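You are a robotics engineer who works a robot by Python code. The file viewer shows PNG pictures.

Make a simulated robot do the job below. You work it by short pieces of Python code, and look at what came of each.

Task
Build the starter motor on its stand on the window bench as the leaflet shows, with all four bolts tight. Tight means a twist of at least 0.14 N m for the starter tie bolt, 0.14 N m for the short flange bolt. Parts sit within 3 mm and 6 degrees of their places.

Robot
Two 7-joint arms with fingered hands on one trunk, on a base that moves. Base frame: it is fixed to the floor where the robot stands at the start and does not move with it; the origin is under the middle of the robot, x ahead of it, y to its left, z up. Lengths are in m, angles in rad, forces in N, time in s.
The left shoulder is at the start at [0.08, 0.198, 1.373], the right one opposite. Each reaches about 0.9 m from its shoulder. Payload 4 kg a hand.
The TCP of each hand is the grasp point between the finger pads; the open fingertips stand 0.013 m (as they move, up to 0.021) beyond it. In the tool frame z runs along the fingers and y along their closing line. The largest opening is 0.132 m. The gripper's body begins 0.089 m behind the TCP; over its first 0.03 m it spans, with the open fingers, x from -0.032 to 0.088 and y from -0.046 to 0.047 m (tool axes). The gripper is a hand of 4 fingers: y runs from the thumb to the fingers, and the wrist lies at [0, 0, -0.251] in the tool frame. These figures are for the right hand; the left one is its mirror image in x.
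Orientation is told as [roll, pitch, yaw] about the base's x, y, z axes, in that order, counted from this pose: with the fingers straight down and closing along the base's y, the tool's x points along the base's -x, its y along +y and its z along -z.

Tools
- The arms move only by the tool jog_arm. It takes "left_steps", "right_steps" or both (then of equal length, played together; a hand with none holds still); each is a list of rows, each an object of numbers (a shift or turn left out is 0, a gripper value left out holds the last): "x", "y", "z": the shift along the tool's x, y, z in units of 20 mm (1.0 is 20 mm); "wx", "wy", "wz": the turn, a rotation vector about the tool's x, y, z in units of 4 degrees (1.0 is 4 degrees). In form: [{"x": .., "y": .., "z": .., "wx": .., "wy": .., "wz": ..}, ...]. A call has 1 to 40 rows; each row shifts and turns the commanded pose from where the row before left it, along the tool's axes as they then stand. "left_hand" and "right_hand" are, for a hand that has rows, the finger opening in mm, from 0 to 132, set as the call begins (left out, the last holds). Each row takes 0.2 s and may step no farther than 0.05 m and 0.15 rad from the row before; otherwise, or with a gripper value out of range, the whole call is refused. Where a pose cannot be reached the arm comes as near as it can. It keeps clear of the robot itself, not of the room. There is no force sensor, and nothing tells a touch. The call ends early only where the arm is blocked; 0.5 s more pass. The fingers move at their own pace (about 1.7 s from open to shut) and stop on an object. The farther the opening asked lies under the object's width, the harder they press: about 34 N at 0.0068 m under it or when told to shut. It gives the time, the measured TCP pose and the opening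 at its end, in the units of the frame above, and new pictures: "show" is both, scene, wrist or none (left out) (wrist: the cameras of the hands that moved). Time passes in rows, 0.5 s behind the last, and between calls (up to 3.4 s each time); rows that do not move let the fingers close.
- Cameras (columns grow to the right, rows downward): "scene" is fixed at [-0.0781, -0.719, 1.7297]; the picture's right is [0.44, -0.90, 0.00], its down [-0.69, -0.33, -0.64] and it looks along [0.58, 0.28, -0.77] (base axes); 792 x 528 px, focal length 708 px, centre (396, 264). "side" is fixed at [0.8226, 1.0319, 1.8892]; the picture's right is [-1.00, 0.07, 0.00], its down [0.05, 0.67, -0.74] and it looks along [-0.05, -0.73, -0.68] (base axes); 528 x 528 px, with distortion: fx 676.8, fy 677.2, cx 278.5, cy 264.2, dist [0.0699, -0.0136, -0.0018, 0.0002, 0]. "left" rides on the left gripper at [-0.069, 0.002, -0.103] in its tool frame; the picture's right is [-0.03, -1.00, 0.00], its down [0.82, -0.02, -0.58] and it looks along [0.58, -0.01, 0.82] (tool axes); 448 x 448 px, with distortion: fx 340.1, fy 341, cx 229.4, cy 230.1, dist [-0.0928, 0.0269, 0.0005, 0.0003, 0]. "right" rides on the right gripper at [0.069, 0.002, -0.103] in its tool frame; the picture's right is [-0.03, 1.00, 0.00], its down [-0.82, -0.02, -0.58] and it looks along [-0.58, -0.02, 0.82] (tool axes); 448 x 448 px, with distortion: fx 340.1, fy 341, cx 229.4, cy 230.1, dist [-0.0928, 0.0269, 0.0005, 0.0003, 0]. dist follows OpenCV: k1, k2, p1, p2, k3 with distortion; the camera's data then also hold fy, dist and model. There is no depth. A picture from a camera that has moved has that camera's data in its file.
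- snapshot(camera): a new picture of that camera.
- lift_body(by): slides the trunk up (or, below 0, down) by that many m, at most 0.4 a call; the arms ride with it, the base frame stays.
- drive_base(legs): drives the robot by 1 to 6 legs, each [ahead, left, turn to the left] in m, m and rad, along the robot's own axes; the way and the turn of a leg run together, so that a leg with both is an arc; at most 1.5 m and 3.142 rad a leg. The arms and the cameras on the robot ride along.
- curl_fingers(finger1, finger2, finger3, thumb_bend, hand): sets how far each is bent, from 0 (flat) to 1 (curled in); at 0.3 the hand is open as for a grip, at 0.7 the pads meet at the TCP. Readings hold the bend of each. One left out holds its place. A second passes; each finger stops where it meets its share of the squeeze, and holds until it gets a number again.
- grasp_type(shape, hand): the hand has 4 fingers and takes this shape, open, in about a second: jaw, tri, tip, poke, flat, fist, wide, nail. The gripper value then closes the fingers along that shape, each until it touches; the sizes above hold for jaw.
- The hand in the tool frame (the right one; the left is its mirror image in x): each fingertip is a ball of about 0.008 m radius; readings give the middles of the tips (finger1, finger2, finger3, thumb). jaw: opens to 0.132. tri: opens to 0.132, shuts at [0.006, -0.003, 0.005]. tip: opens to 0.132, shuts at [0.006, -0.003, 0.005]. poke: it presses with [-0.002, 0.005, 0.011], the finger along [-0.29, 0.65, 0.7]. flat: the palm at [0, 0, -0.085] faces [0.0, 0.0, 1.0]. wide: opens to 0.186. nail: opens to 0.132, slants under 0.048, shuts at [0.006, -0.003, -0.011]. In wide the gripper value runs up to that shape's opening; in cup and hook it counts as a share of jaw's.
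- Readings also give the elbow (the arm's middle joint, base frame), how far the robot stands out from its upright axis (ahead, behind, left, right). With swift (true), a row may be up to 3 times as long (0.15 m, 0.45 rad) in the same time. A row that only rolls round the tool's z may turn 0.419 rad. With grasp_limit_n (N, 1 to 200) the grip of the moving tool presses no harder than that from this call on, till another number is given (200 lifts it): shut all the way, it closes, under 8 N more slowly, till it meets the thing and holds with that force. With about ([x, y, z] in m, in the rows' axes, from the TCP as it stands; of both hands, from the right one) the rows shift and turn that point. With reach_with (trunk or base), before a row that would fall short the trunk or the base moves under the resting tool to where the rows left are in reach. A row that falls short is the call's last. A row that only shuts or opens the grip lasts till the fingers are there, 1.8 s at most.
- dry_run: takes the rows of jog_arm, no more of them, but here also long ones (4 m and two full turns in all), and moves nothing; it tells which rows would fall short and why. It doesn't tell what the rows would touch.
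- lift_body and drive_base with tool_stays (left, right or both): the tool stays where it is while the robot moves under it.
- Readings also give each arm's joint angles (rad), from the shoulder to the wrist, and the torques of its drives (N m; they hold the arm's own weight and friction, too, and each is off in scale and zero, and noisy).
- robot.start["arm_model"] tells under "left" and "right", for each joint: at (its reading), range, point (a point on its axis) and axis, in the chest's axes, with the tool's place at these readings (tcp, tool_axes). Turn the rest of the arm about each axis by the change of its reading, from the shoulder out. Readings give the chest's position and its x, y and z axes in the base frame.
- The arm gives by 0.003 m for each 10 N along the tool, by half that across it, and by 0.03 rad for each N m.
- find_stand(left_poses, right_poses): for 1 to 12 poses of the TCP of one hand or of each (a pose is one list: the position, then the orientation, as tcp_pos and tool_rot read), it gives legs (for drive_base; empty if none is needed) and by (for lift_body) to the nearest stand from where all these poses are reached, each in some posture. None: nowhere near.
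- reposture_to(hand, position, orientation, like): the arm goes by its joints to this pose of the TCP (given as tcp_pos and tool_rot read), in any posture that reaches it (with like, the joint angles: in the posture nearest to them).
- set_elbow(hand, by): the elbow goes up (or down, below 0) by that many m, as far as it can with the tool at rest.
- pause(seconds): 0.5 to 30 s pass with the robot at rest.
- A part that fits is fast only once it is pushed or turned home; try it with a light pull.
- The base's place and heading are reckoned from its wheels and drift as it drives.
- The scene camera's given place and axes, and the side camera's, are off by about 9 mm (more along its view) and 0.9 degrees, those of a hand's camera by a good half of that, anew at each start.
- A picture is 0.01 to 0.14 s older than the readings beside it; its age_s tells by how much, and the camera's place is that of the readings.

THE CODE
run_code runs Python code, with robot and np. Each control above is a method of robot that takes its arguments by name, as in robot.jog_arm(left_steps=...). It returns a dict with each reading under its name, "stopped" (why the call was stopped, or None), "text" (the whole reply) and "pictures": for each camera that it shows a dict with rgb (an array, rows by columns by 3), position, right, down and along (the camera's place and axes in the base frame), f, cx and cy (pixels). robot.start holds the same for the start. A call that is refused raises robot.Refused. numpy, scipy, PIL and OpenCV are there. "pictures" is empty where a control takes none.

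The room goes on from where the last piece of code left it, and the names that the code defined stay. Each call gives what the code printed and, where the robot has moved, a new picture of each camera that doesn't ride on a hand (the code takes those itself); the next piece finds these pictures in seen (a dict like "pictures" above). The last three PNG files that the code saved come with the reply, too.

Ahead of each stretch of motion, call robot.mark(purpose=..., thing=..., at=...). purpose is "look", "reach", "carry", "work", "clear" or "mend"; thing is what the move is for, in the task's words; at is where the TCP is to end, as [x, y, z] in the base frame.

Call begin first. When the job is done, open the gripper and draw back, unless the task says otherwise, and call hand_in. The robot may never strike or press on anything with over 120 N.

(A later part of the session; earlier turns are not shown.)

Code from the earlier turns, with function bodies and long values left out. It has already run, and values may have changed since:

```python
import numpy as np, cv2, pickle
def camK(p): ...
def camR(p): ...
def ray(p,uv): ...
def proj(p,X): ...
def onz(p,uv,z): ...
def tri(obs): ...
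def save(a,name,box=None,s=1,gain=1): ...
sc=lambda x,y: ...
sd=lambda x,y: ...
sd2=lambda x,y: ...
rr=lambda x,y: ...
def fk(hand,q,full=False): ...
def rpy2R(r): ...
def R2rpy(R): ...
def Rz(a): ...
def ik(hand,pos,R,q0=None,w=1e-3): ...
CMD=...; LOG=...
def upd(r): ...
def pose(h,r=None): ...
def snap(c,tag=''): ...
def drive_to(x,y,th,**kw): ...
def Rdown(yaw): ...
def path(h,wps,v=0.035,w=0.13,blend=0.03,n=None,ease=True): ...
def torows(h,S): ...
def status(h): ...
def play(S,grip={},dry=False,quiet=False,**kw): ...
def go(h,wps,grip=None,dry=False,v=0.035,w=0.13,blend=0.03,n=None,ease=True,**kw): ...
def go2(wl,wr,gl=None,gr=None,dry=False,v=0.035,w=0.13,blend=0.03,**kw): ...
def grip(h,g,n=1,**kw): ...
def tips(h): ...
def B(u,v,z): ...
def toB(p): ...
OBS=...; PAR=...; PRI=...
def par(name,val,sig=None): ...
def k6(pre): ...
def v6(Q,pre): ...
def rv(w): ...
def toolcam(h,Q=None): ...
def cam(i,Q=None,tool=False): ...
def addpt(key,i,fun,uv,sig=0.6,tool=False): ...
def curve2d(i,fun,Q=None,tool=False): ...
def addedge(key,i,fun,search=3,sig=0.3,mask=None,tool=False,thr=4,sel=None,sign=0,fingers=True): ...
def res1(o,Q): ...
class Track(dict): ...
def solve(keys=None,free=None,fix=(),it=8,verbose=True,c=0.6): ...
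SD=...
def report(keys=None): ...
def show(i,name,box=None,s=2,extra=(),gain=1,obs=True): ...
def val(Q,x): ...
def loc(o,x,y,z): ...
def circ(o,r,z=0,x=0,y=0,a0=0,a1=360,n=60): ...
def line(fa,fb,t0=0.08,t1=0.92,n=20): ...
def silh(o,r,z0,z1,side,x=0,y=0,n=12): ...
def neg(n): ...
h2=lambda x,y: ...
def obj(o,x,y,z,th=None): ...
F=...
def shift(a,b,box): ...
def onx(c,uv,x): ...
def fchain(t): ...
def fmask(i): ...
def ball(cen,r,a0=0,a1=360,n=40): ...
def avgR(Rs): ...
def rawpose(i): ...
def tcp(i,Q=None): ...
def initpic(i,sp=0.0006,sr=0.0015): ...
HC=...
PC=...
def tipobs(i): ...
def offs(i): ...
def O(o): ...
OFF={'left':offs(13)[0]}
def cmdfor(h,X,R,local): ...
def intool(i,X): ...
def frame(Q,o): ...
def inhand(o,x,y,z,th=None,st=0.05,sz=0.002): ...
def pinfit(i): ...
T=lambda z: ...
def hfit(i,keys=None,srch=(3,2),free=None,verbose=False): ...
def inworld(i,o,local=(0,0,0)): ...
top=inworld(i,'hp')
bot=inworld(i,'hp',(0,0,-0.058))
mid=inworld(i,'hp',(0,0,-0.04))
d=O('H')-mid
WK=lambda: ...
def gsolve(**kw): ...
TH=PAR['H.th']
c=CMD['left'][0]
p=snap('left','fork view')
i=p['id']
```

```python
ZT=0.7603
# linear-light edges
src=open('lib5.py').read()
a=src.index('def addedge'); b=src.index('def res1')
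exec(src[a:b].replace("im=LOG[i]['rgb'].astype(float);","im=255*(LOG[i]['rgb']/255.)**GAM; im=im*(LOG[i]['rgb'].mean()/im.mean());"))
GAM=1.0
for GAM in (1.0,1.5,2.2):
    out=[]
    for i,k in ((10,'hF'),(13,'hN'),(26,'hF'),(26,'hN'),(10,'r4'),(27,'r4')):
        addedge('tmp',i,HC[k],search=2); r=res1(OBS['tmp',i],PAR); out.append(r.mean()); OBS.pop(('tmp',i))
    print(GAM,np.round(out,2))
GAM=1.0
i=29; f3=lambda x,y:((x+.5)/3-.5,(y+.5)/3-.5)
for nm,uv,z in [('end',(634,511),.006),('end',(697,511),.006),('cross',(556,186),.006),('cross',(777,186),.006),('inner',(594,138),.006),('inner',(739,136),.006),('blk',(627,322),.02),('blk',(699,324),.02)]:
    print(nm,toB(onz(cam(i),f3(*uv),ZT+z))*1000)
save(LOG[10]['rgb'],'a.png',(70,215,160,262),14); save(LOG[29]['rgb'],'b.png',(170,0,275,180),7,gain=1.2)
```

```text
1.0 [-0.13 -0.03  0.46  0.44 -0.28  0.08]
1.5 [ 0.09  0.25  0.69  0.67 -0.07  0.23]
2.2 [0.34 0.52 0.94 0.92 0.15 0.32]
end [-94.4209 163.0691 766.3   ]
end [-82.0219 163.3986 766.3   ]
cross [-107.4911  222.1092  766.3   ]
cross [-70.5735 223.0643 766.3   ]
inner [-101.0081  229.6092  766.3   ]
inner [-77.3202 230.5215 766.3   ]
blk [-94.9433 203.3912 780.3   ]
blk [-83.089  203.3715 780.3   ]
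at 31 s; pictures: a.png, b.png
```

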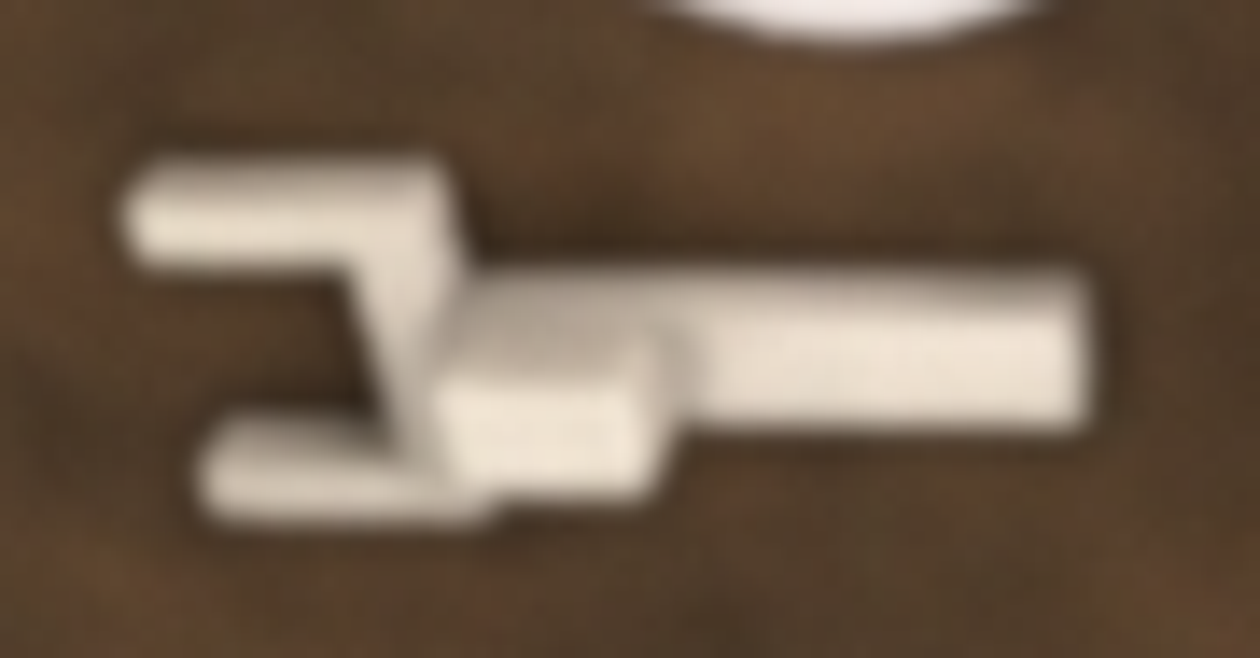

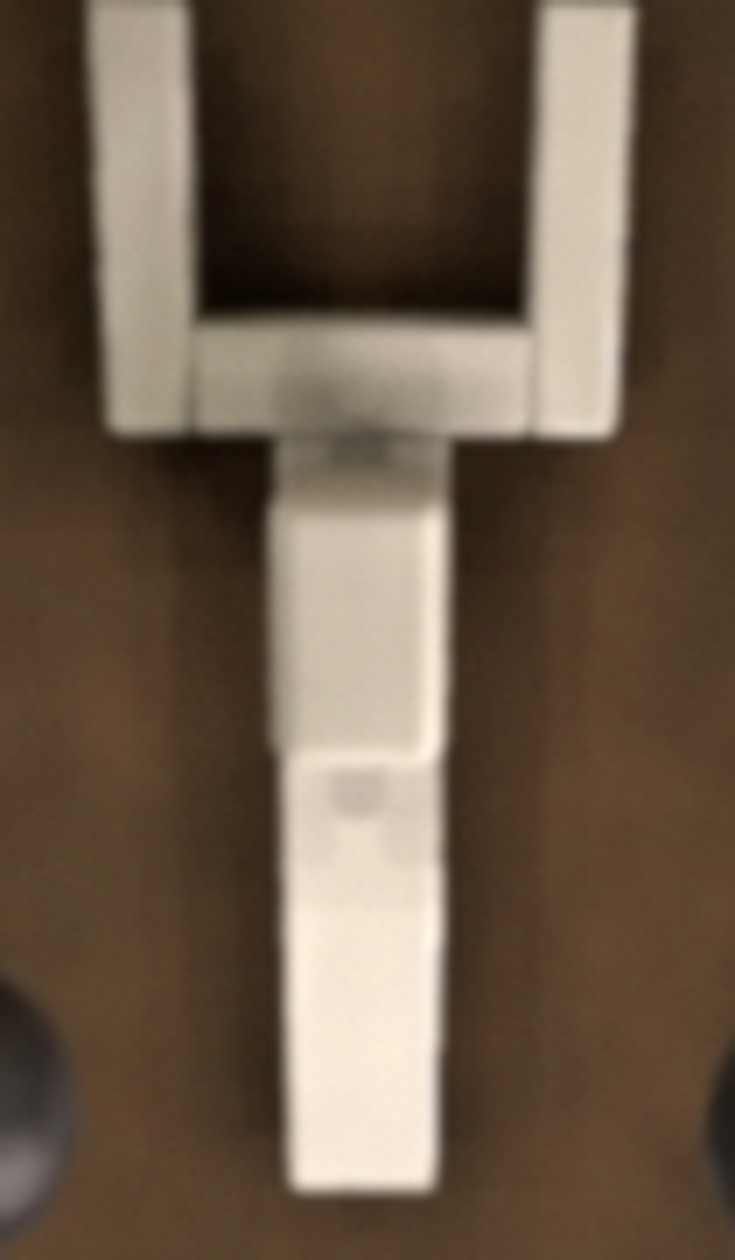

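```python
X=B(-0.089,0.2226,ZT); obj('fk',X[0],X[1],ZT,TH-np.pi/2+0.02); PRI['fk.z']=(ZT,0.0005)
for n,v in dict(L=0.059,w=0.006,h=0.006,W=0.0185,Wi=0.012,t=0.007,Lp=0.029,b0=0.002,b1=0.0195,hb=0.021).items(): par('F.'+n,v,0.003)
def fkpts(o):
    return dict(e1=loc(o,'F.L','F.w','F.h'),e2=loc(o,'F.L',neg('F.w'),'F.h'),e1b=loc(o,'F.L','F.w',0),a1b=loc(o,0,'F.w',0),
      a1=loc(o,'F.b1','F.w','F.h'),a2=loc(o,'F.b1',neg('F.w'),'F.h'),
      c1=loc(o,0,'F.W','F.h'),c2=loc(o,0,neg('F.W'),'F.h'),c1b=loc(o,0,'F.W',0),d1=loc(o,0,'F.w','F.h'),d2=loc(o,0,neg('F.w'),'F.h'),
      p1=loc(o,neg('F.Lp'),'F.W','F.h'),p2=loc(o,neg('F.Lp'),neg('F.W'),'F.h'),p1b=loc(o,neg('F.Lp'),'F.W',0),
      q1=loc(o,neg('F.Lp'),'F.Wi','F.h'),q2=loc(o,neg('F.Lp'),neg('F.Wi'),'F.h'),i1=loc(o,neg('F.t'),'F.Wi','F.h'),i2=loc(o,neg('F.t'),neg('F.Wi'),'F.h'),
      b11=loc(o,'F.b1','F.w','F.hb'),b12=loc(o,'F.b1',neg('F.w'),'F.hb'),b01=loc(o,'F.b0','F.w','F.hb'),b02=loc(o,'F.b0',neg('F.w'),'F.hb'))
K=fkpts('fk'); L_=lambda a,b,**k: line(K[a],K[b],n=10,t0=0.15,t1=0.85)
E={29:[('e1','e2'),('a1','e1'),('a2','e2'),('c1','d1'),('c2','d2'),('c1','p1'),('c2','p2'),('i1','q1'),('i2','q2'),('b11','b12')],
   12:[('a1b','e1b'),('a2','e2'),('e1','e2'),('b02','b12'),('c1b','p1b')],
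   10:[('a1b','e1b'),('a2','e2'),('e1','e2'),('b02','b12'),('c1b','p1b'),('i1','q1'),('c2','p2'),('p1','q1'),('p2','q2'),('b01','b11'),('i1','i2')]}
for s in (4,2.5,2):
    ks=[]
    for i,ee in E.items():
        for a,b in ee: addedge('fk'+a+b,i,L_(a,b),search=s,thr=2); ks.append(('fk'+a+b,i))
    addedge('cvR',29,PC['cvR'],search=s); ks.append(('cvR',29))
    solve(ks,free=['fk','F','p29'],verbose=s==2)
report(ks)
allE=[L_(a,b) for a,b in set(sum(E.values(),[]))]+[L_('b01','b02')]
show(10,'a.png',(70,215,160,262),14,extra=allE,obs=False); show(12,'b.png',(0,60,100,160),10,extra=allE,obs=False)
# slot floor
for uv in [(583,688),(709,688)]:
    o,v=ray(cam(28),(40+(uv[0]+.5)/3.5-.5,(uv[1]+.5)/3.5-.5)); t=np.linspace(0.08,0.2,1201)[:,None]; Xs=toB(o+v*t); j=np.where(np.hypot(Xs[:,0],Xs[:,1])<0.031)[0][-1]; print('slot floor',Xs[j]*1000-[0,0,PAR['H.z']*1000])
print(toB(O('fk'))*1000,np.degrees(PAR['fk.th']-TH))
```

```text
F.L=59.49(0.10) F.Lp=27.71(0.15) F.W=18.37(0.04) F.Wi=11.71(0.04) F.b0=2.00(3.00) F.b1=21.00(0.09) F.h=6.36(0.16) F.hb=17.57(0.17) F.t=7.76(0.17) F.w=6.34(0.03) fk.th=-1755.85(1.14) fk.x=558.16(0.09) fk.y=-175.91(0.09) fk.z=759.74(0.17)
fke1e2@29:0.08/10 fka1e1@29:0.20/10 fka2e2@29:0.12/10 fkc1d1@29:0.07/10 fkc2d2@29:0.11/10 fkc1p1@29:0.13/10 fkc2p2@29:0.17/10 fki1q1@29:0.18/10 fki2q2@29:0.25/10 fkb11b12@29:0.18/8 fka1be1b@12:0.17/10 fka2e2@12:0.02/10 fkb02b12@12:0.16/8 fkc1bp1b@12:0.20/3 fka1be1b@10:0.22/10 fka2e2@10:0.05/10 fke1e2@10:0.31/10 fkb02b12@10:0.11/10 fkc1bp1b@10:0.16/10 fki1q1@10:0.13/10 fkc2p2@10:0.02/10 fkp1q1@10:0.04/10 fkp2q2@10:0.07/10 fkb01b11@10:0.21/10 fki1i2@10:0.09/10 cvR@29:0.08/32
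slot floor [ -8.0029 -29.9095 -23.0381]
slot floor [  8.4053 -29.7907 -23.6294]
[-89.42   222.3865 759.7381] -88.96992369204202
at 31 s; pictures: a.png, b.png
```

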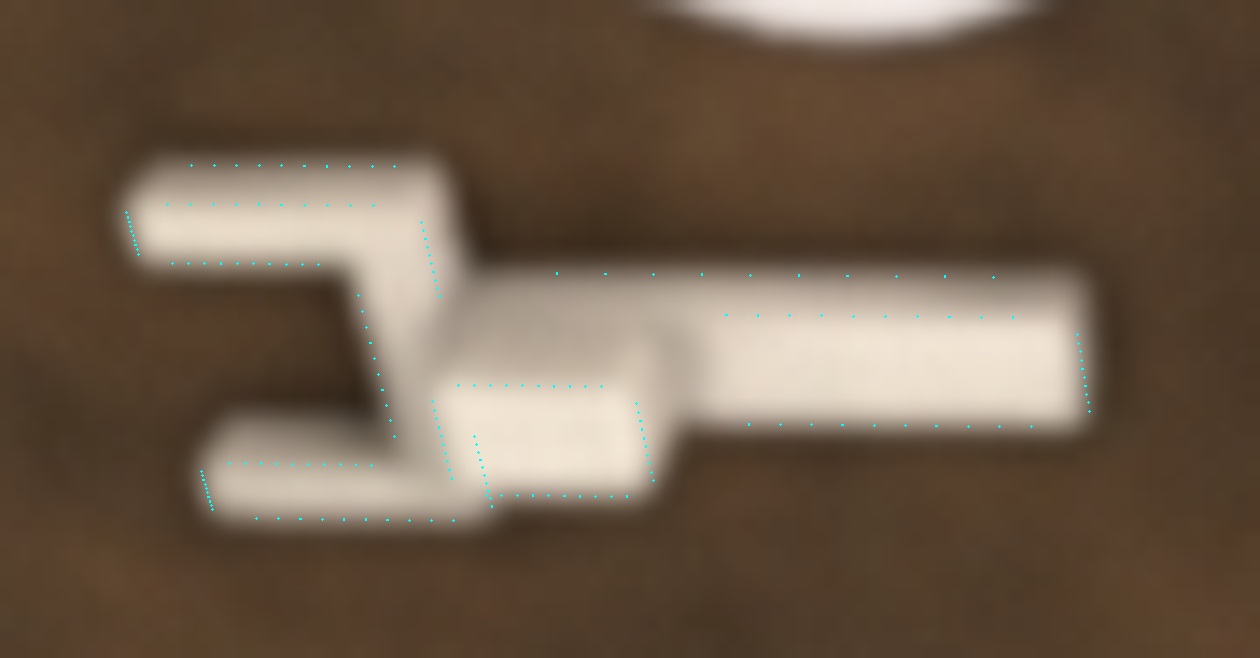

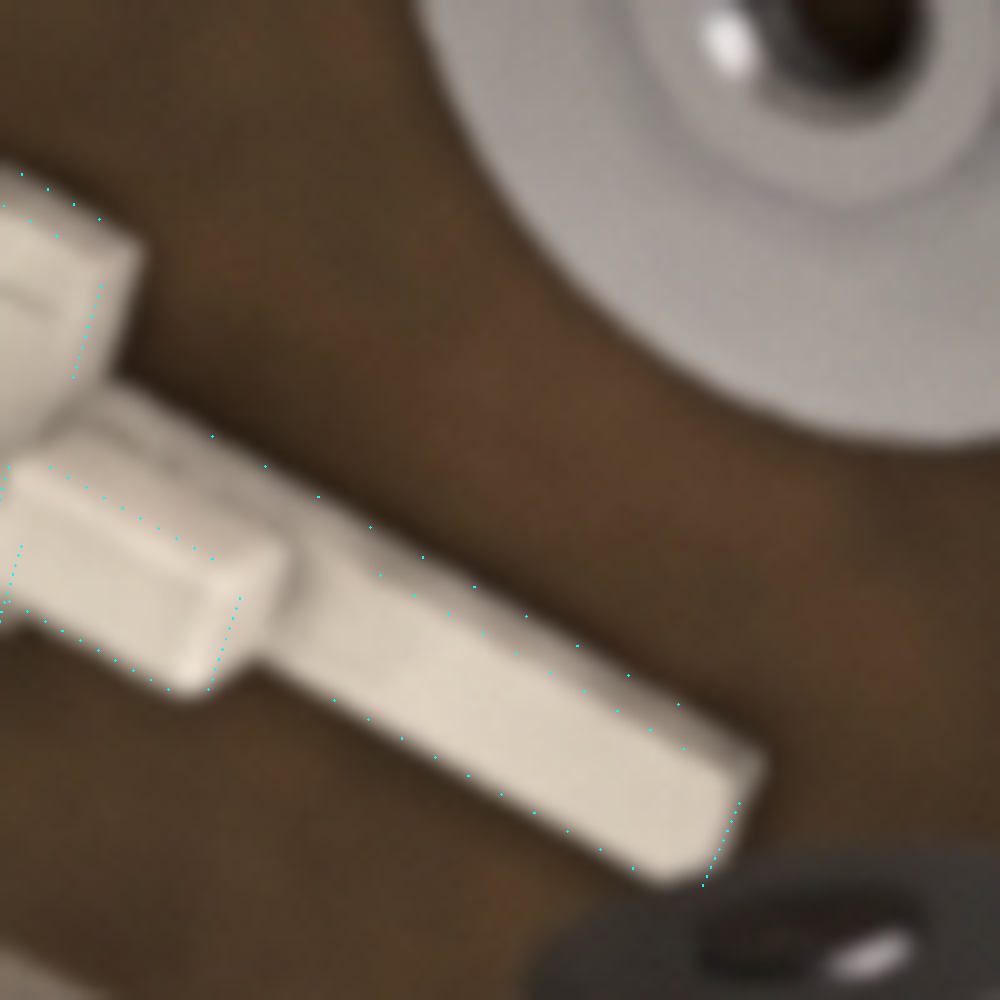

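```python
R=Rdown(PAR['fk.th']+np.pi)
G=loc('fk',0.0115,0,0.0148)(PAR)
tgt=cmdfor('left',G,R,[-0.018,0,0.005])
robot.mark(purpose='reach',thing='fork lever (step 3)',at=list(tgt))
go('left',[(tgt+[0,0,0.025],R),(tgt,R)],grip=24,v=0.018); tips('left')
p=snap('left','fork pre'); i=p['id']; initpic(i)
Ef=[('e1','e2'),('a1','e1'),('a2','e2'),('c1','d1'),('c2','d2'),('c1','p1'),('c2','p2'),('i1','q1'),('i2','q2'),('b11','b12'),('p1','q1'),('p2','q2')]
for s in (6,3,2):
    for a,b in Ef: addedge('fk'+a+b,i,L_(a,b),search=s,thr=2)
    addedge('cvR',i,PC['cvR'],search=s)
    solve([k for k in OBS if k[1]==i],free=['p%d'%i],verbose=False)
report([k for k in OBS if k[1]==i]); print(intool(i,G)*1000,offs(i)[0]*1000)
show(i,'a.png',None,3)
```

```text
left pos [ 0.5516 -0.2051  0.7793] rpy [ 0.004 -0.001  1.385] | meas-cmd mm [-2.5  0.2  0.9] mrad [ 1.7  3.7 -0.7] w 0.0241 t 32.8
tips [[-17.6, 19.9, 5.1], [18.8, 19.3, 4.5], [18.2, -19.4, 4.7], [-17.2, -20.1, 4.6]] [0.63, 0.63, 0.63, 0.63] tip
fke1e2@30:0.13/10 fka1e1@30:0.33/10 fka2e2@30:0.66/10 fkc1d1@30:0.60/10 fkc2d2@30:0.44/10 fkc1p1@30:0.19/10 fkc2p2@30:0.40/10 fki1q1@30:1.31/10 fki2q2@30:1.17/10 fkb11b12@30:0.80/9 fkp1q1@30:0.25/10 fkp2q2@30:0.32/10 cvR@30:0.13/9
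[-17.9811  -1.639    5.327 ] [-2.9616  0.6939  1.3832]
at 33 s; pictures: scene, side, a.png
```

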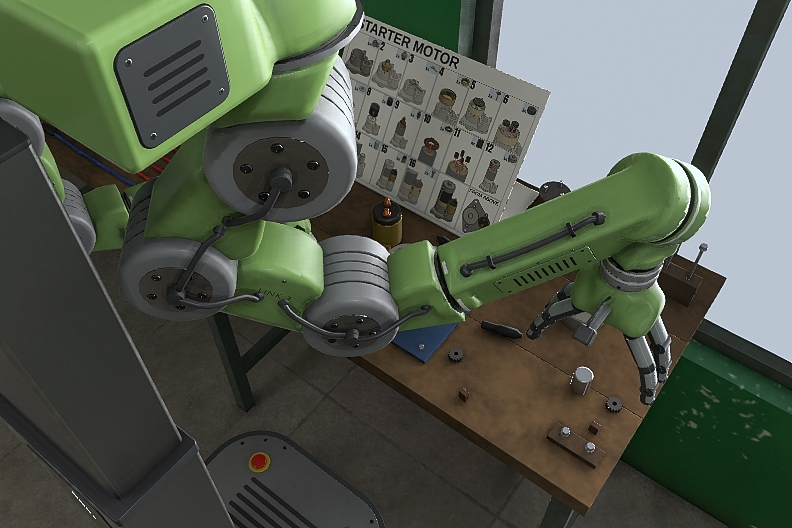

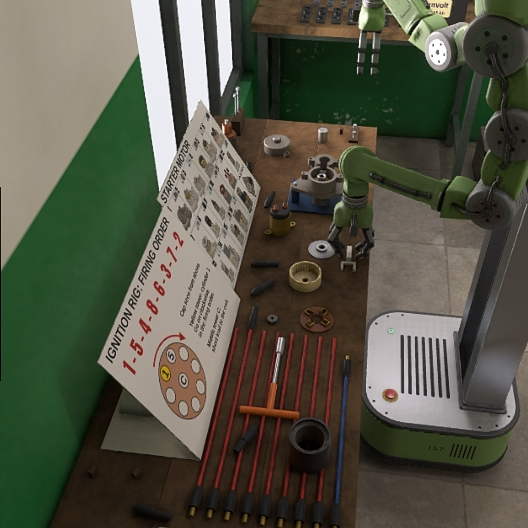

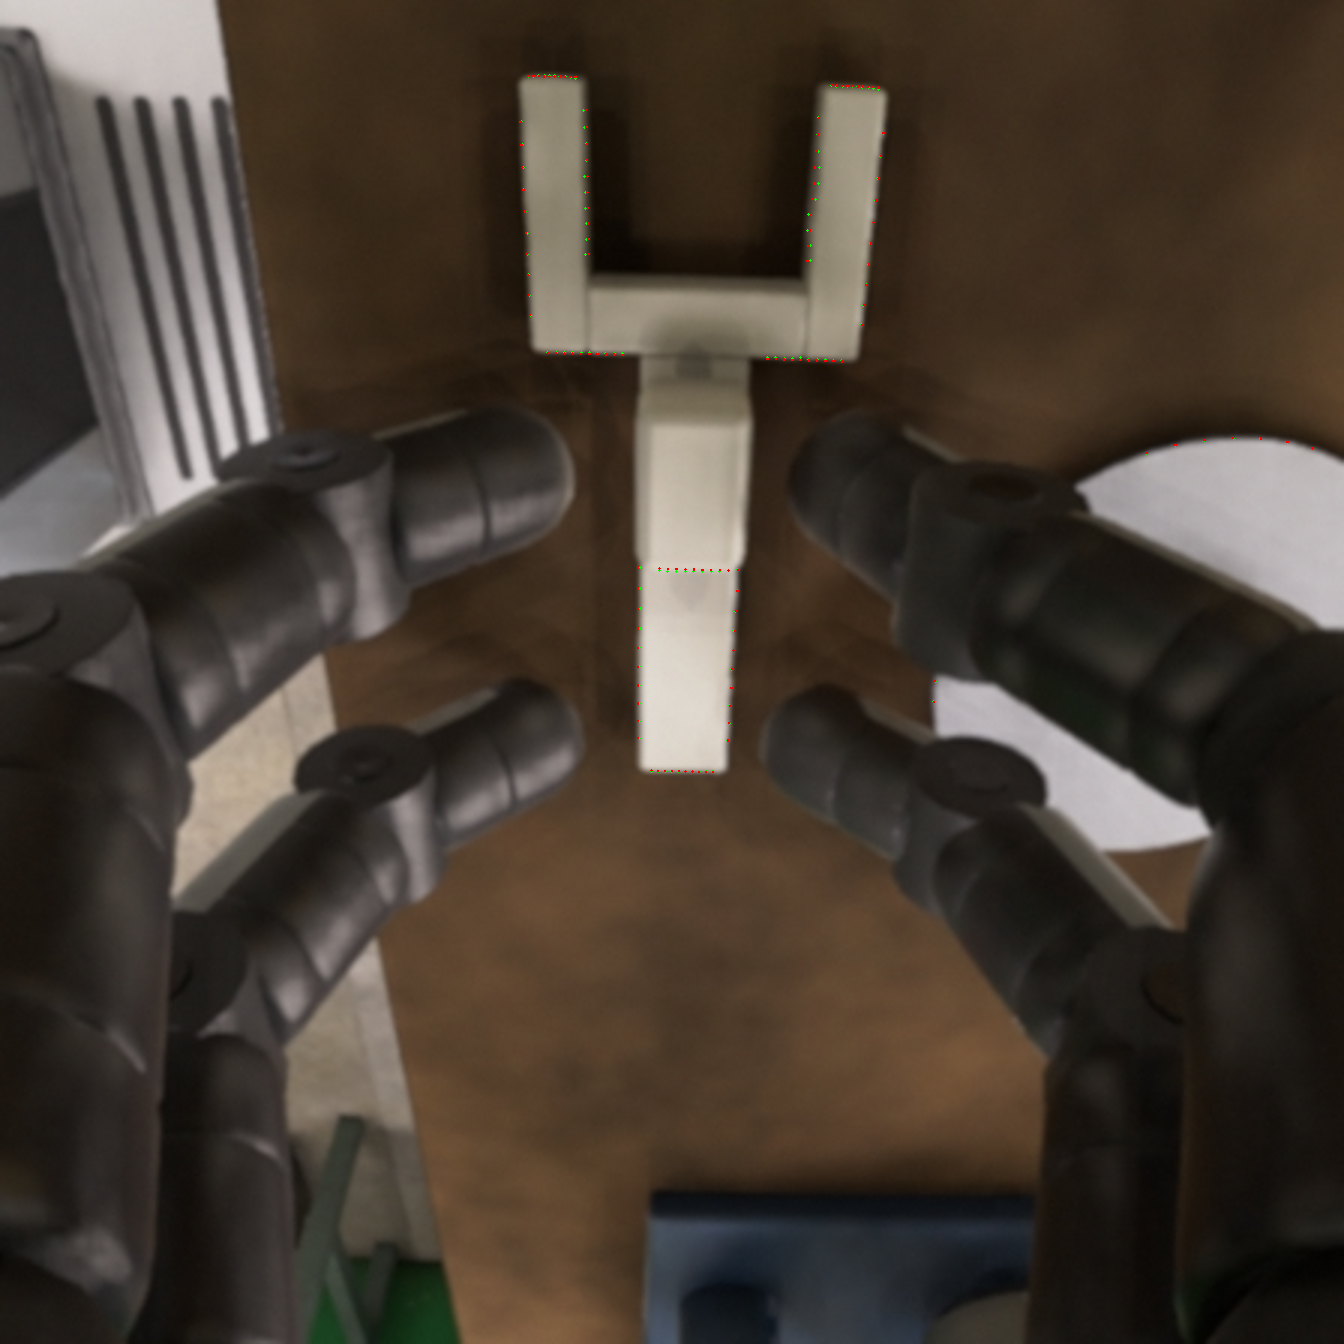

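```python
solve([k for k in OBS if k[0].startswith('fk')],free=['fk','F'])
c,R=CMD['left']; c=c+R@np.array([0,-0.0015,0.0013])
go('left',[(c,None)],n=1,quiet=True)
grip('left',0,n=5,grasp_limit_n=10)
robot.mark(purpose='carry',thing='fork lever (step 3)',at=list(B(0,-0.05,0.876)))
go('left',[(c+[0,0,0.02],None)],v=0.008); tips('left')
p=snap('left','fork lifted'); i=p['id']
inhand('hf',-0.0295,0,0.0188,np.pi)
KH=fkpts('hf')
def forkfit(i,srch=(6,3,2)):
    for s in srch:
        for a,b in Ef: addedge('hf'+a+b,i,line(KH[a],KH[b],n=10,t0=.15,t1=.85),search=s,thr=2,tool=True)
        solve([k for k in OBS if k[1]==i and k[0][:2]=='hf'],free=['hf'],verbose=s==srch[-1])
    report([k for k in OBS if k[1]==i and k[0][:2]=='hf'])
forkfit(i); show(i,'a.png',None,3)
```

```text
F.L=59.57(0.05) F.Lp=27.60(0.03) F.W=18.31(0.02) F.Wi=11.81(0.02) F.b0=2.01(3.00) F.b1=21.14(0.06) F.h=6.50(0.13) F.hb=17.85(0.15) F.t=7.65(0.15) F.w=6.26(0.02) fk.th=-1755.47(0.41) fk.x=558.18(0.01) fk.y=-175.82(0.02) fk.z=759.64(0.11)
left pos [ 0.5514 -0.2048  0.7792] rpy [0.002 0.001 1.385] | meas-cmd mm [-4.2  0.8  2.1] mrad [-0.6  2.2 -0.7] w 0.0062 t 35.2
tips [[-17.8, 11.5, 5.0], [18.0, 8.2, 4.7], [17.5, -7.4, 4.9], [-17.9, -11.1, 4.6]] [0.68, 0.7, 0.7, 0.68]
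left pos [ 0.5545 -0.2039  0.7986] rpy [ 0.002 -0.002  1.385] | meas-cmd mm [-1.1  1.7  1.5] mrad [ 2.3  1.6 -0.7] w 0.0063 t 36.5
tips [[-17.8, 11.5, 5.0], [18.0, 8.2, 4.7], [17.5, -7.4, 4.9], [-17.9, -11.1, 4.6]] [0.68, 0.7, 0.7, 0.68] tip
hf.th=3149.89(0.94) hf.tx=22.18(7.72) hf.ty=40.39(8.74) hf.x=-29.47(0.06) hf.y=0.11(0.04) hf.z=19.06(0.08)
hfa1e1@31:0.21/5 hfa2e2@31:0.87/5 hfc1d1@31:0.08/10 hfc2d2@31:0.06/10 hfc1p1@31:0.19/10 hfc2p2@31:0.15/10 hfi1q1@31:1.51/10 hfi2q2@31:2.06/10 hfb11b12@31:0.35/10 hfp1q1@31:0.15/10 hfp2q2@31:0.27/10
at 36 s; pictures: scene, side, a.png
```

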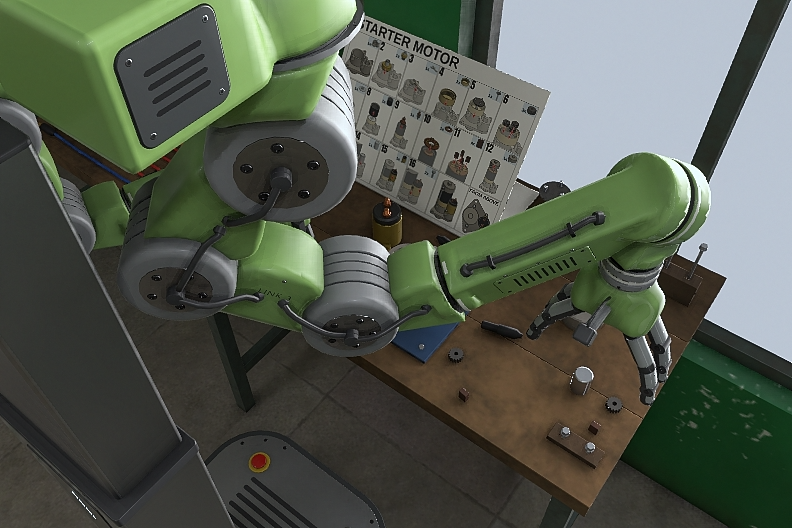

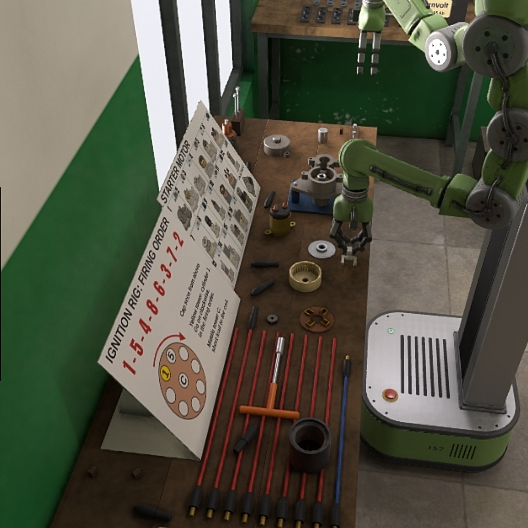

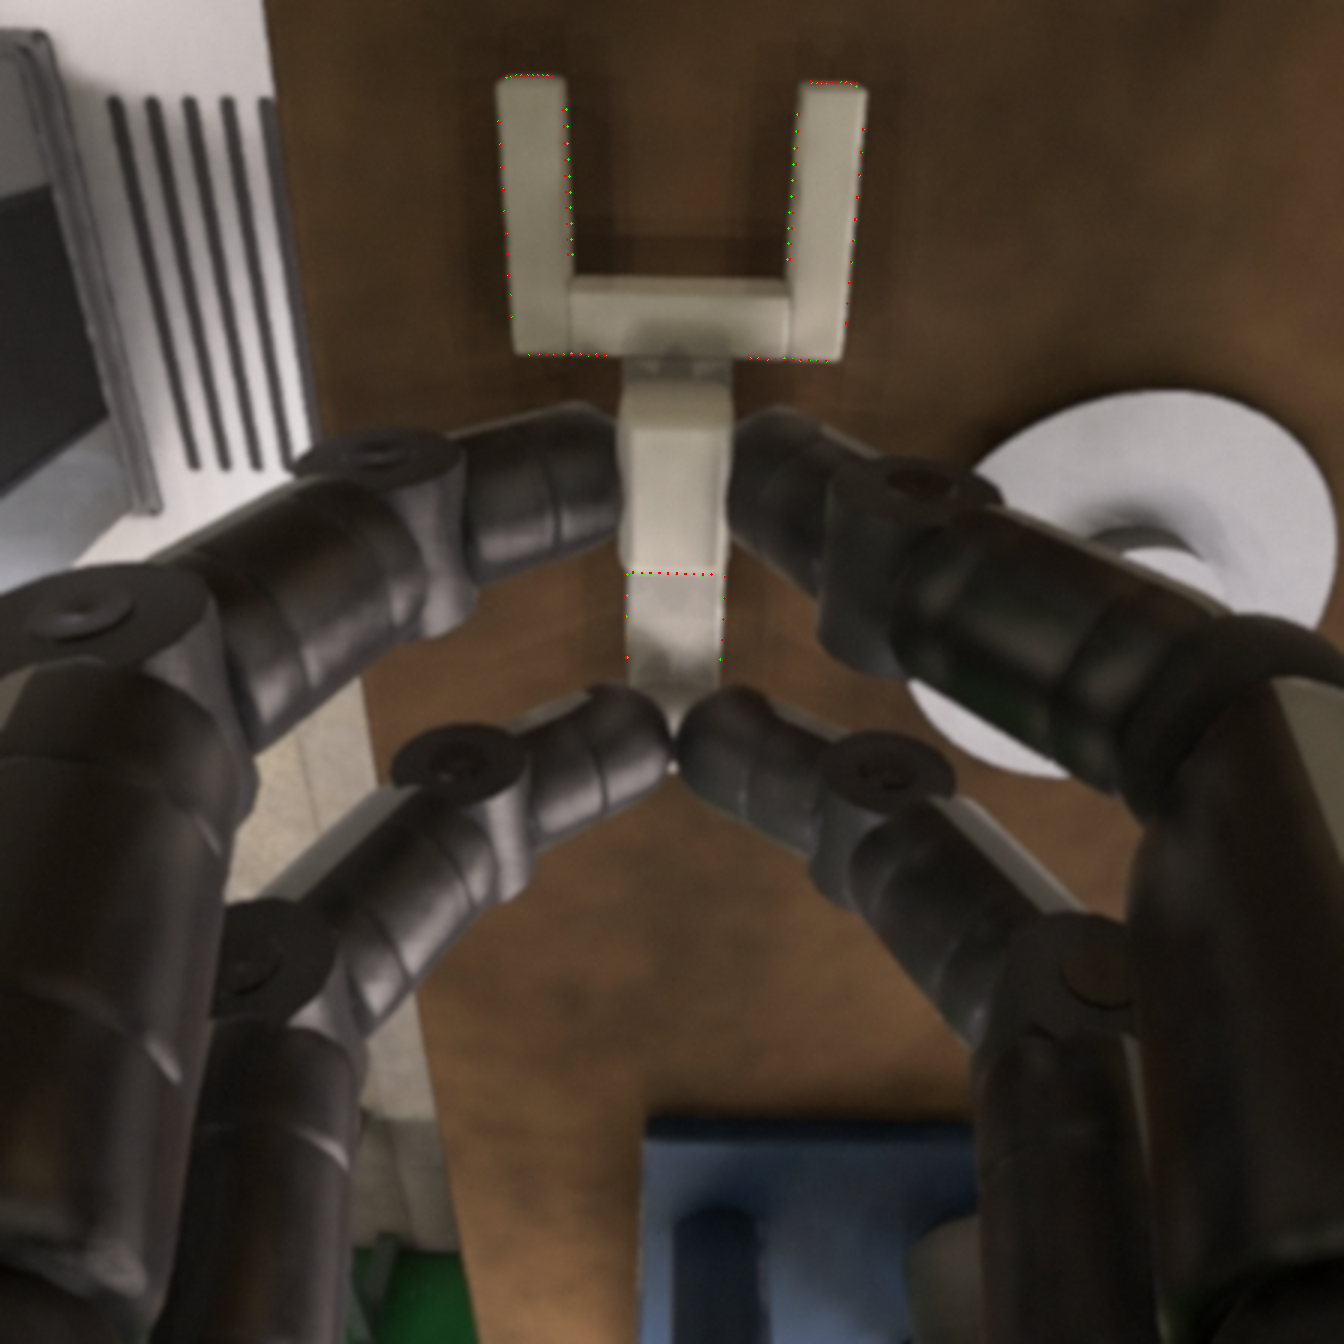

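```python
R=Rdown(TH+np.pi/2-0.008)
T=lambda z: cmdfor('left',B(0.0005,-0.020,PAR['H.z']+z),R,O('hf'))
a=CMD['left'][0].copy(); top=T(0.025); a[2]=top[2]
go('left',[(a,None),(top,R),(T(0.005),R)],v=0.028,blend=0.03); tips('left')
p=snap('left','fork hover'); i=p['id']; initpic(i); forkfit(i,(3,2))
hfit(i,['r1a','r2','r3','r4','hF','hN','eF','eN'],srch=(5,3,2))
def rel(i,o,pts):
    return np.round(np.array([toB(inworld(i,o,q))-[0,0,PAR['H.z']] for q in pts])*1000,2)
print(rel(i,'hf',[(0,0,0),(0.0595,0,0),(-0.0275,0,0)]))
show(i,'a.png',None,3)
```

```text
left pos [ 0.592  -0.4608  0.8853] rpy [ 0.008 -0.003  1.36 ] | meas-cmd mm [-0.7 -0.1  0.1] mrad [4.6 7.2 0.3] w 0.0063 t 40.5
tips [[-17.8, 11.5, 5.0], [18.0, 8.2, 4.7], [17.9, -7.8, 4.9], [-17.9, -11.1, 4.6]] [0.68, 0.7, 0.7, 0.68] tip
hf.th=3150.64(0.95) hf.tx=31.47(7.74) hf.ty=31.93(8.75) hf.x=-29.75(0.06) hf.y=-0.03(0.04) hf.z=18.40(0.07)
hfa1e1@32:0.70/5 hfa2e2@32:0.39/5 hfc1d1@32:0.09/10 hfc2d2@32:0.27/10 hfc1p1@32:0.25/10 hfc2p2@32:0.38/10 hfi1q1@32:1.96/10 hfi2q2@32:2.22/10 hfb11b12@32:0.16/10 hfp1q1@32:0.25/10 hfp2q2@32:0.15/9
r1a@32:0.39/4 r2@32:0.16/37 r3@32:0.18/4 r4@32:0.50/13 hF@32:1.29/12 hN@32:1.38/12 eF@32:0.55/6 eN@32:0.17/11
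pic corr [-0.3913  0.2575  0.3573 -1.1273  0.0611 -0.1529] off [-1.154   0.527   0.2416] [2.471  6.7316 0.6603]
[[  0.7  -19.53   4.84]
 [  0.79 -79.     6.69]
 [  0.67   7.96   3.98]]
at 40 s; pictures: scene, side, a.png
```

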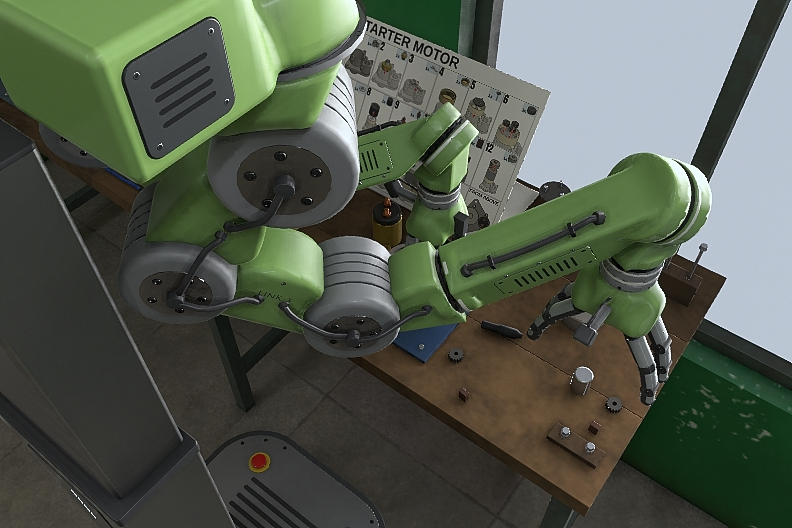

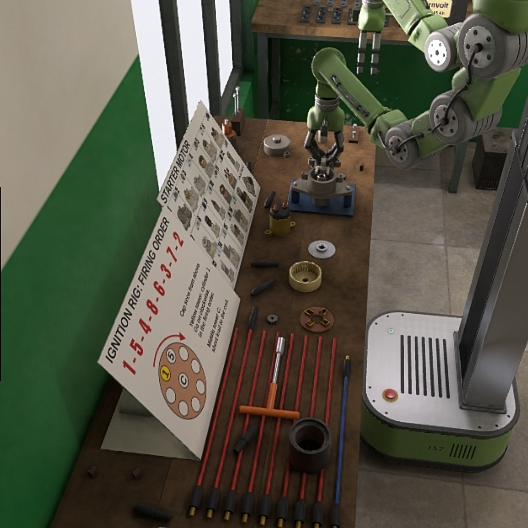

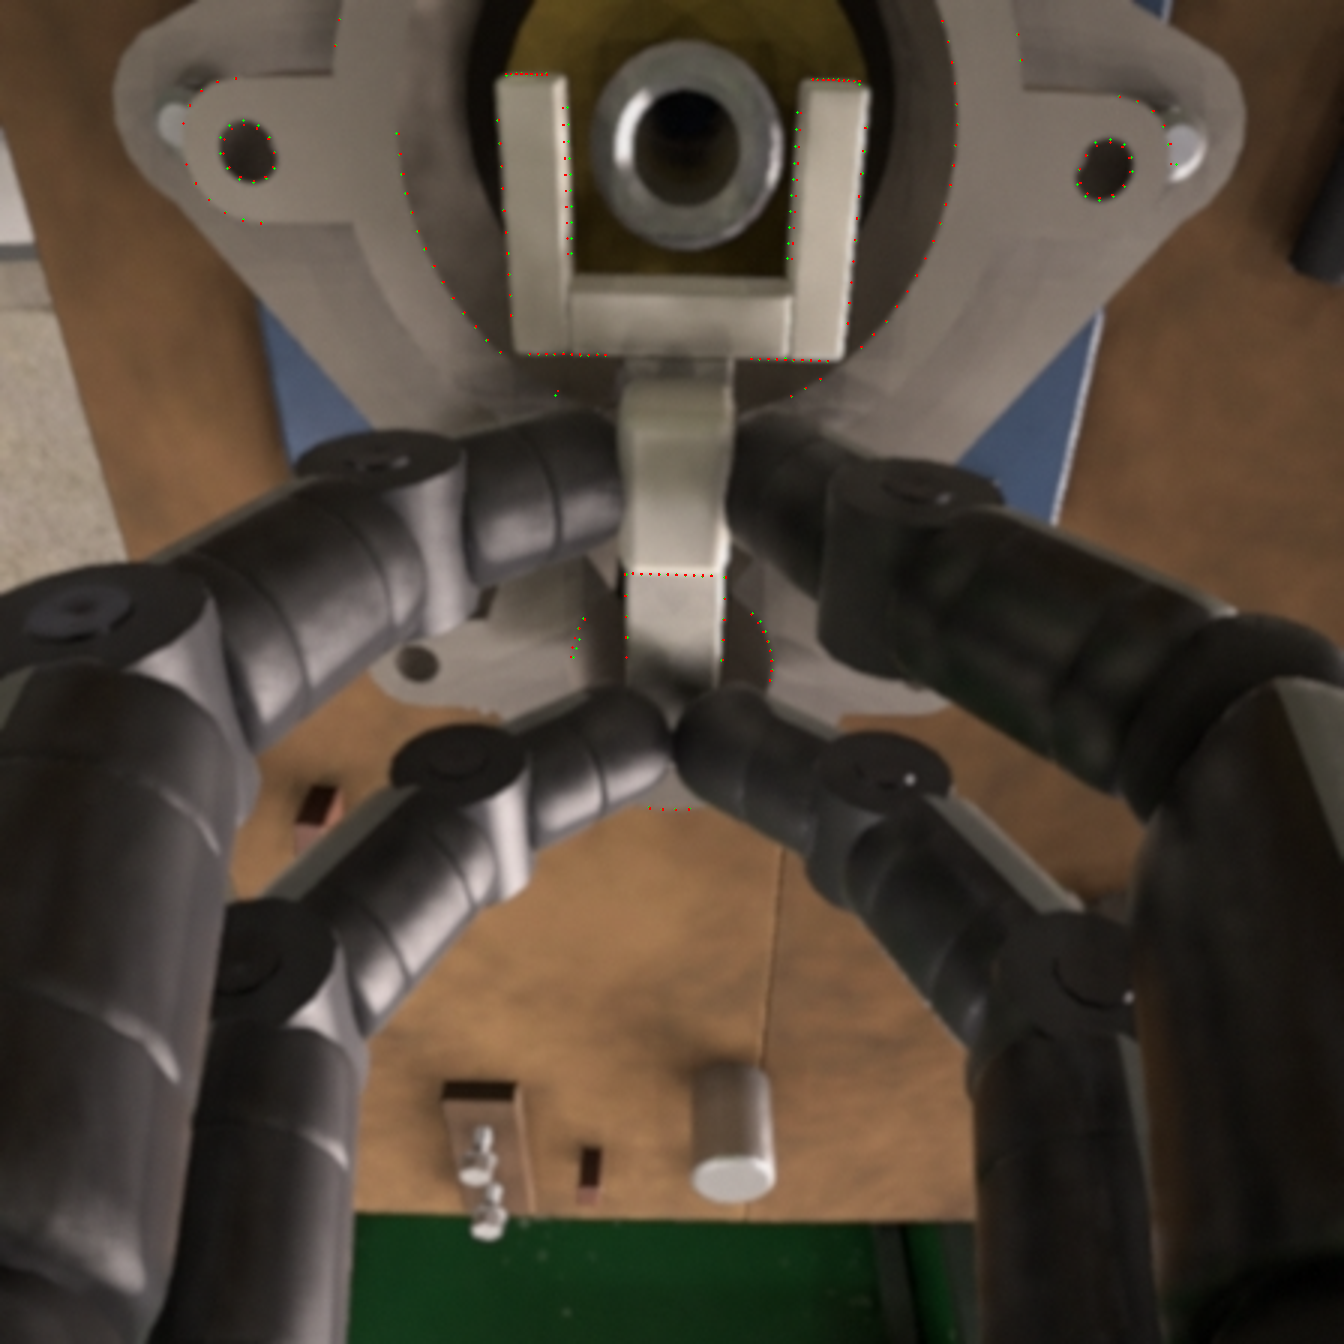

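```python
c=CMD['left'][0]+Rz(TH)@np.array([-0.0002,-0.0005,-0.0106])
go('left',[(c,None)],v=0.005)
robot.mark(purpose='clear',thing='fork lever (step 3)',at=list(c+[0,0,0.04]))
grip('left',20)
p=snap('left','fork let go'); i=p['id']; initpic(i)
hfit(i,['r1a','r2','r3','r4','hF','hN','eF','eN','sF','sN'],srch=(5,3,2))
X=B(0.0005,-0.02,PAR['H.z']-0.024); obj('fk2',*X,TH-np.pi/2); K2=fkpts('fk2')
show(i,'a.png',None,3,extra=[line(K2[a],K2[b],n=10,t0=.15,t1=.85) for a,b in Ef])
```

```text
left pos [ 0.5898 -0.4594  0.876 ] rpy [ 0.007 -0.002  1.359] | meas-cmd mm [-2.6  1.7  1.4] mrad [ 3.4  6.4 -0.8] w 0.0058 t 41.5
left pos [ 0.5896 -0.4589  0.8756] rpy [ 0.007 -0.002  1.359] | meas-cmd mm [-2.8  2.2  1. ] mrad [ 3.4  6.4 -0.8] w 0.0229 t 43.0
tips [[-18.3, 16.1, 3.5], [17.7, 14.0, 3.2], [18.5, -13.6, 3.9], [-17.3, -19.0, 3.4]] [0.65, 0.67, 0.67, 0.62]
r1a@33:0.58/4 r2@33:0.52/31 r3@33:0.16/14 r4@33:0.50/14 hF@33:1.40/12 hN@33:1.59/12 eF@33:0.33/5 eN@33:0.21/11 sF@33:0.61/10 sN@33:0.58/6
pic corr [ 0.6844 -0.3455  0.5337 -0.2935 -0.3615  1.6849] off [-1.5959  0.6422  1.5407] [2.5456 5.8573 1.4004]
at 43 s; pictures: scene, side, a.png
```

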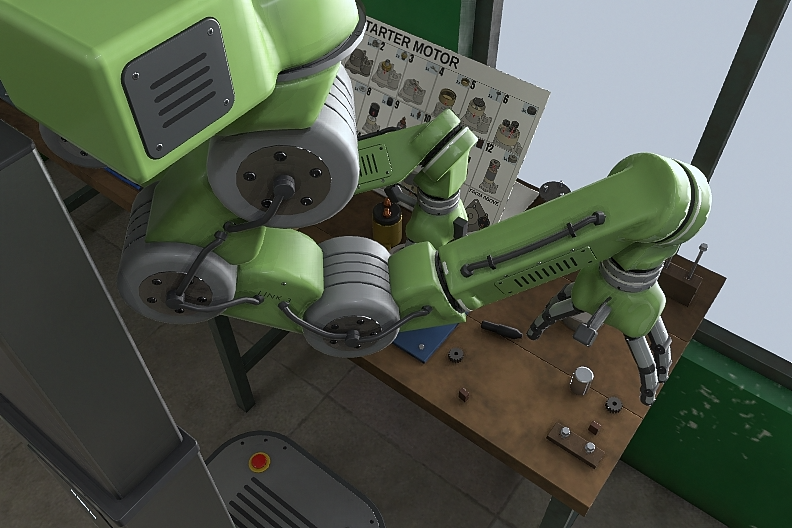

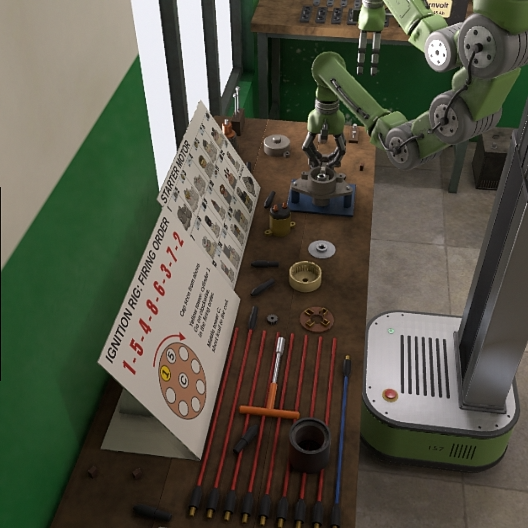

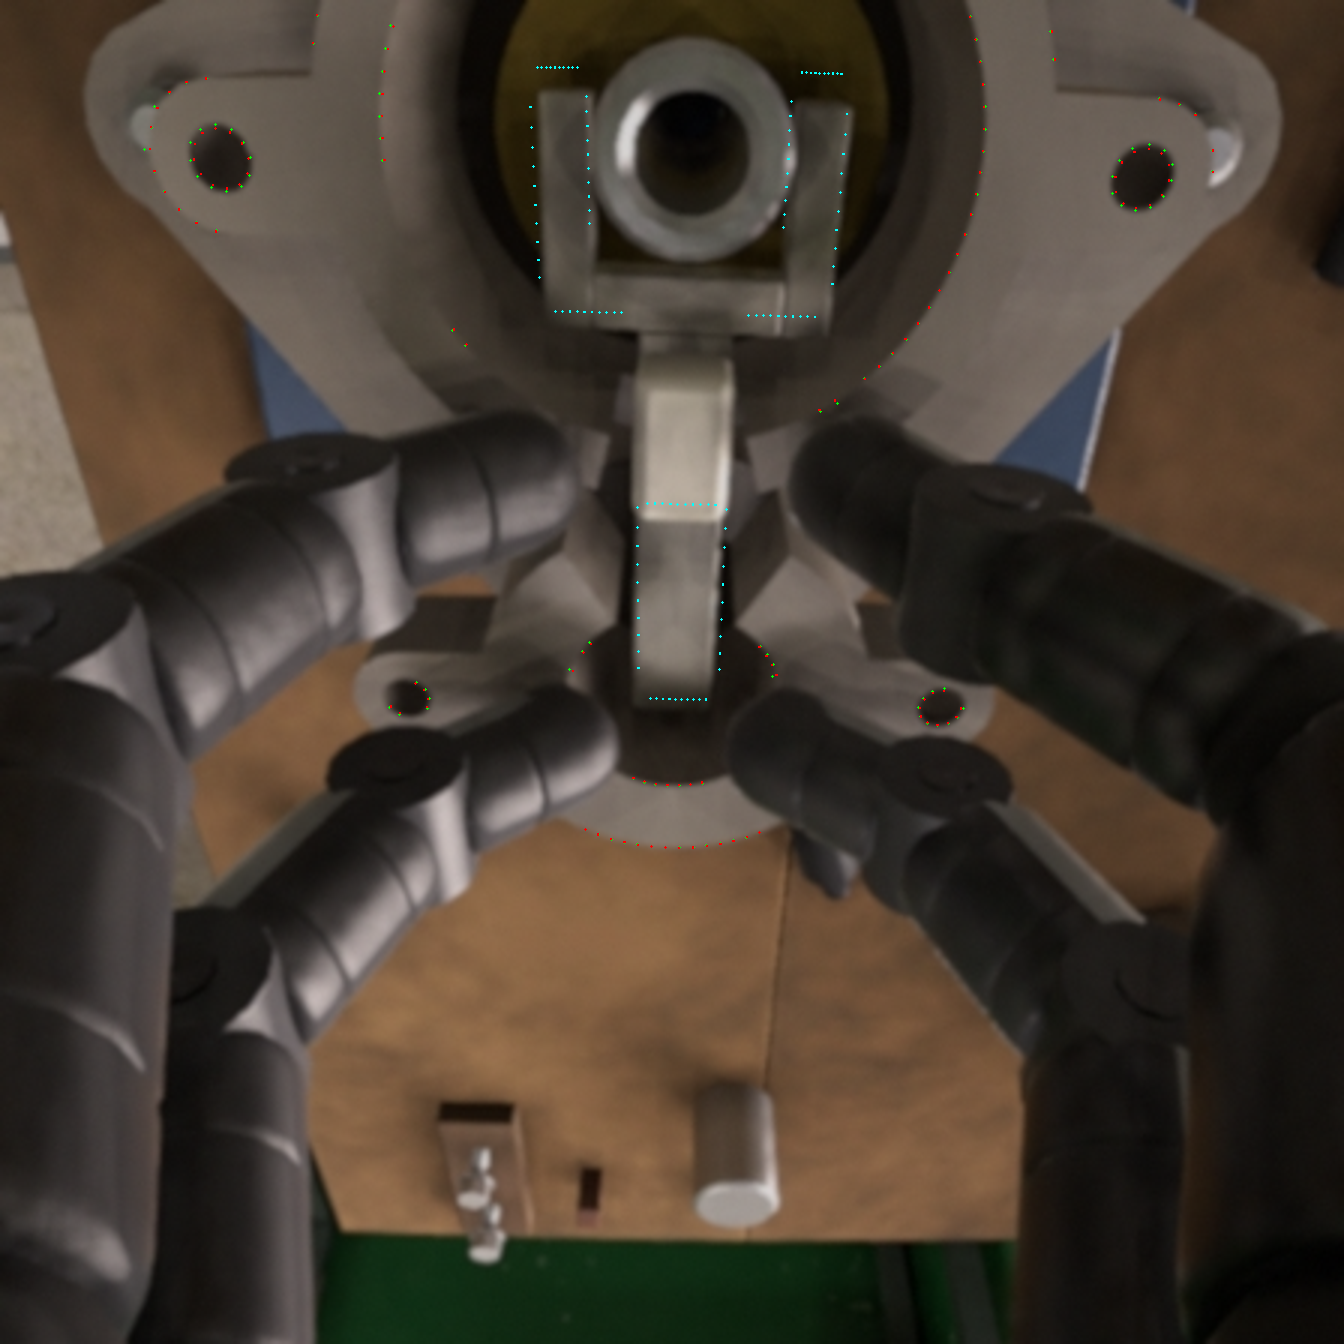

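```python
X=B(0.0005,-0.0225,PAR['H.z']-0.024); obj('fk2',*X,TH-np.pi/2-0.015); PRI['fk2.z']=(X[2],0.001); par('fk2.tx',0,0.02); par('fk2.ty',0,0.02)
Eg=[e for e in Ef if e[0][0]!='i']
def fk2fit(i,o='fk2'):
    K2=fkpts(o)
    for s in (4,2):
        for a,b in Eg: addedge('f2'+a+b,i,line(K2[a],K2[b],n=10,t0=.15,t1=.85),search=s,thr=1.2)
        ks=[k for k in OBS if k[1]==i and k[0][:2]=='f2']; solve(ks,free=[o],verbose=s==2)
    report(ks); print((toB(O(o))-[0,0,PAR['H.z']])*1000,np.degrees(PAR[o+'.th']-TH))
fk2fit(33)
show(33,'a.png',(150,0,310,260),5,gain=1.8)
save(LOG[30]['rgb'],'b.png',(160,10,310,200),7,gain=1.2)
```

```text
fk2.th=-1794.49(0.83) fk2.tx=2.14(2.89) fk2.ty=-3.95(9.67) fk2.x=597.08(0.05) fk2.y=-434.10(0.03) fk2.z=837.25(0.10)
f2e1e2@33:0.26/10 f2a1e1@33:0.26/10 f2a2e2@33:0.09/10 f2c1d1@33:0.51/9 f2c2d2@33:1.26/10 f2c1p1@33:0.24/10 f2c2p2@33:0.14/10 f2b11b12@33:0.58/10 f2p1q1@33:0.42/10 f2p2q2@33:0.49/10
[  0.7696 -22.6528 -25.0113] -91.18346920520642
at 43 s; pictures: a.png, b.png
```

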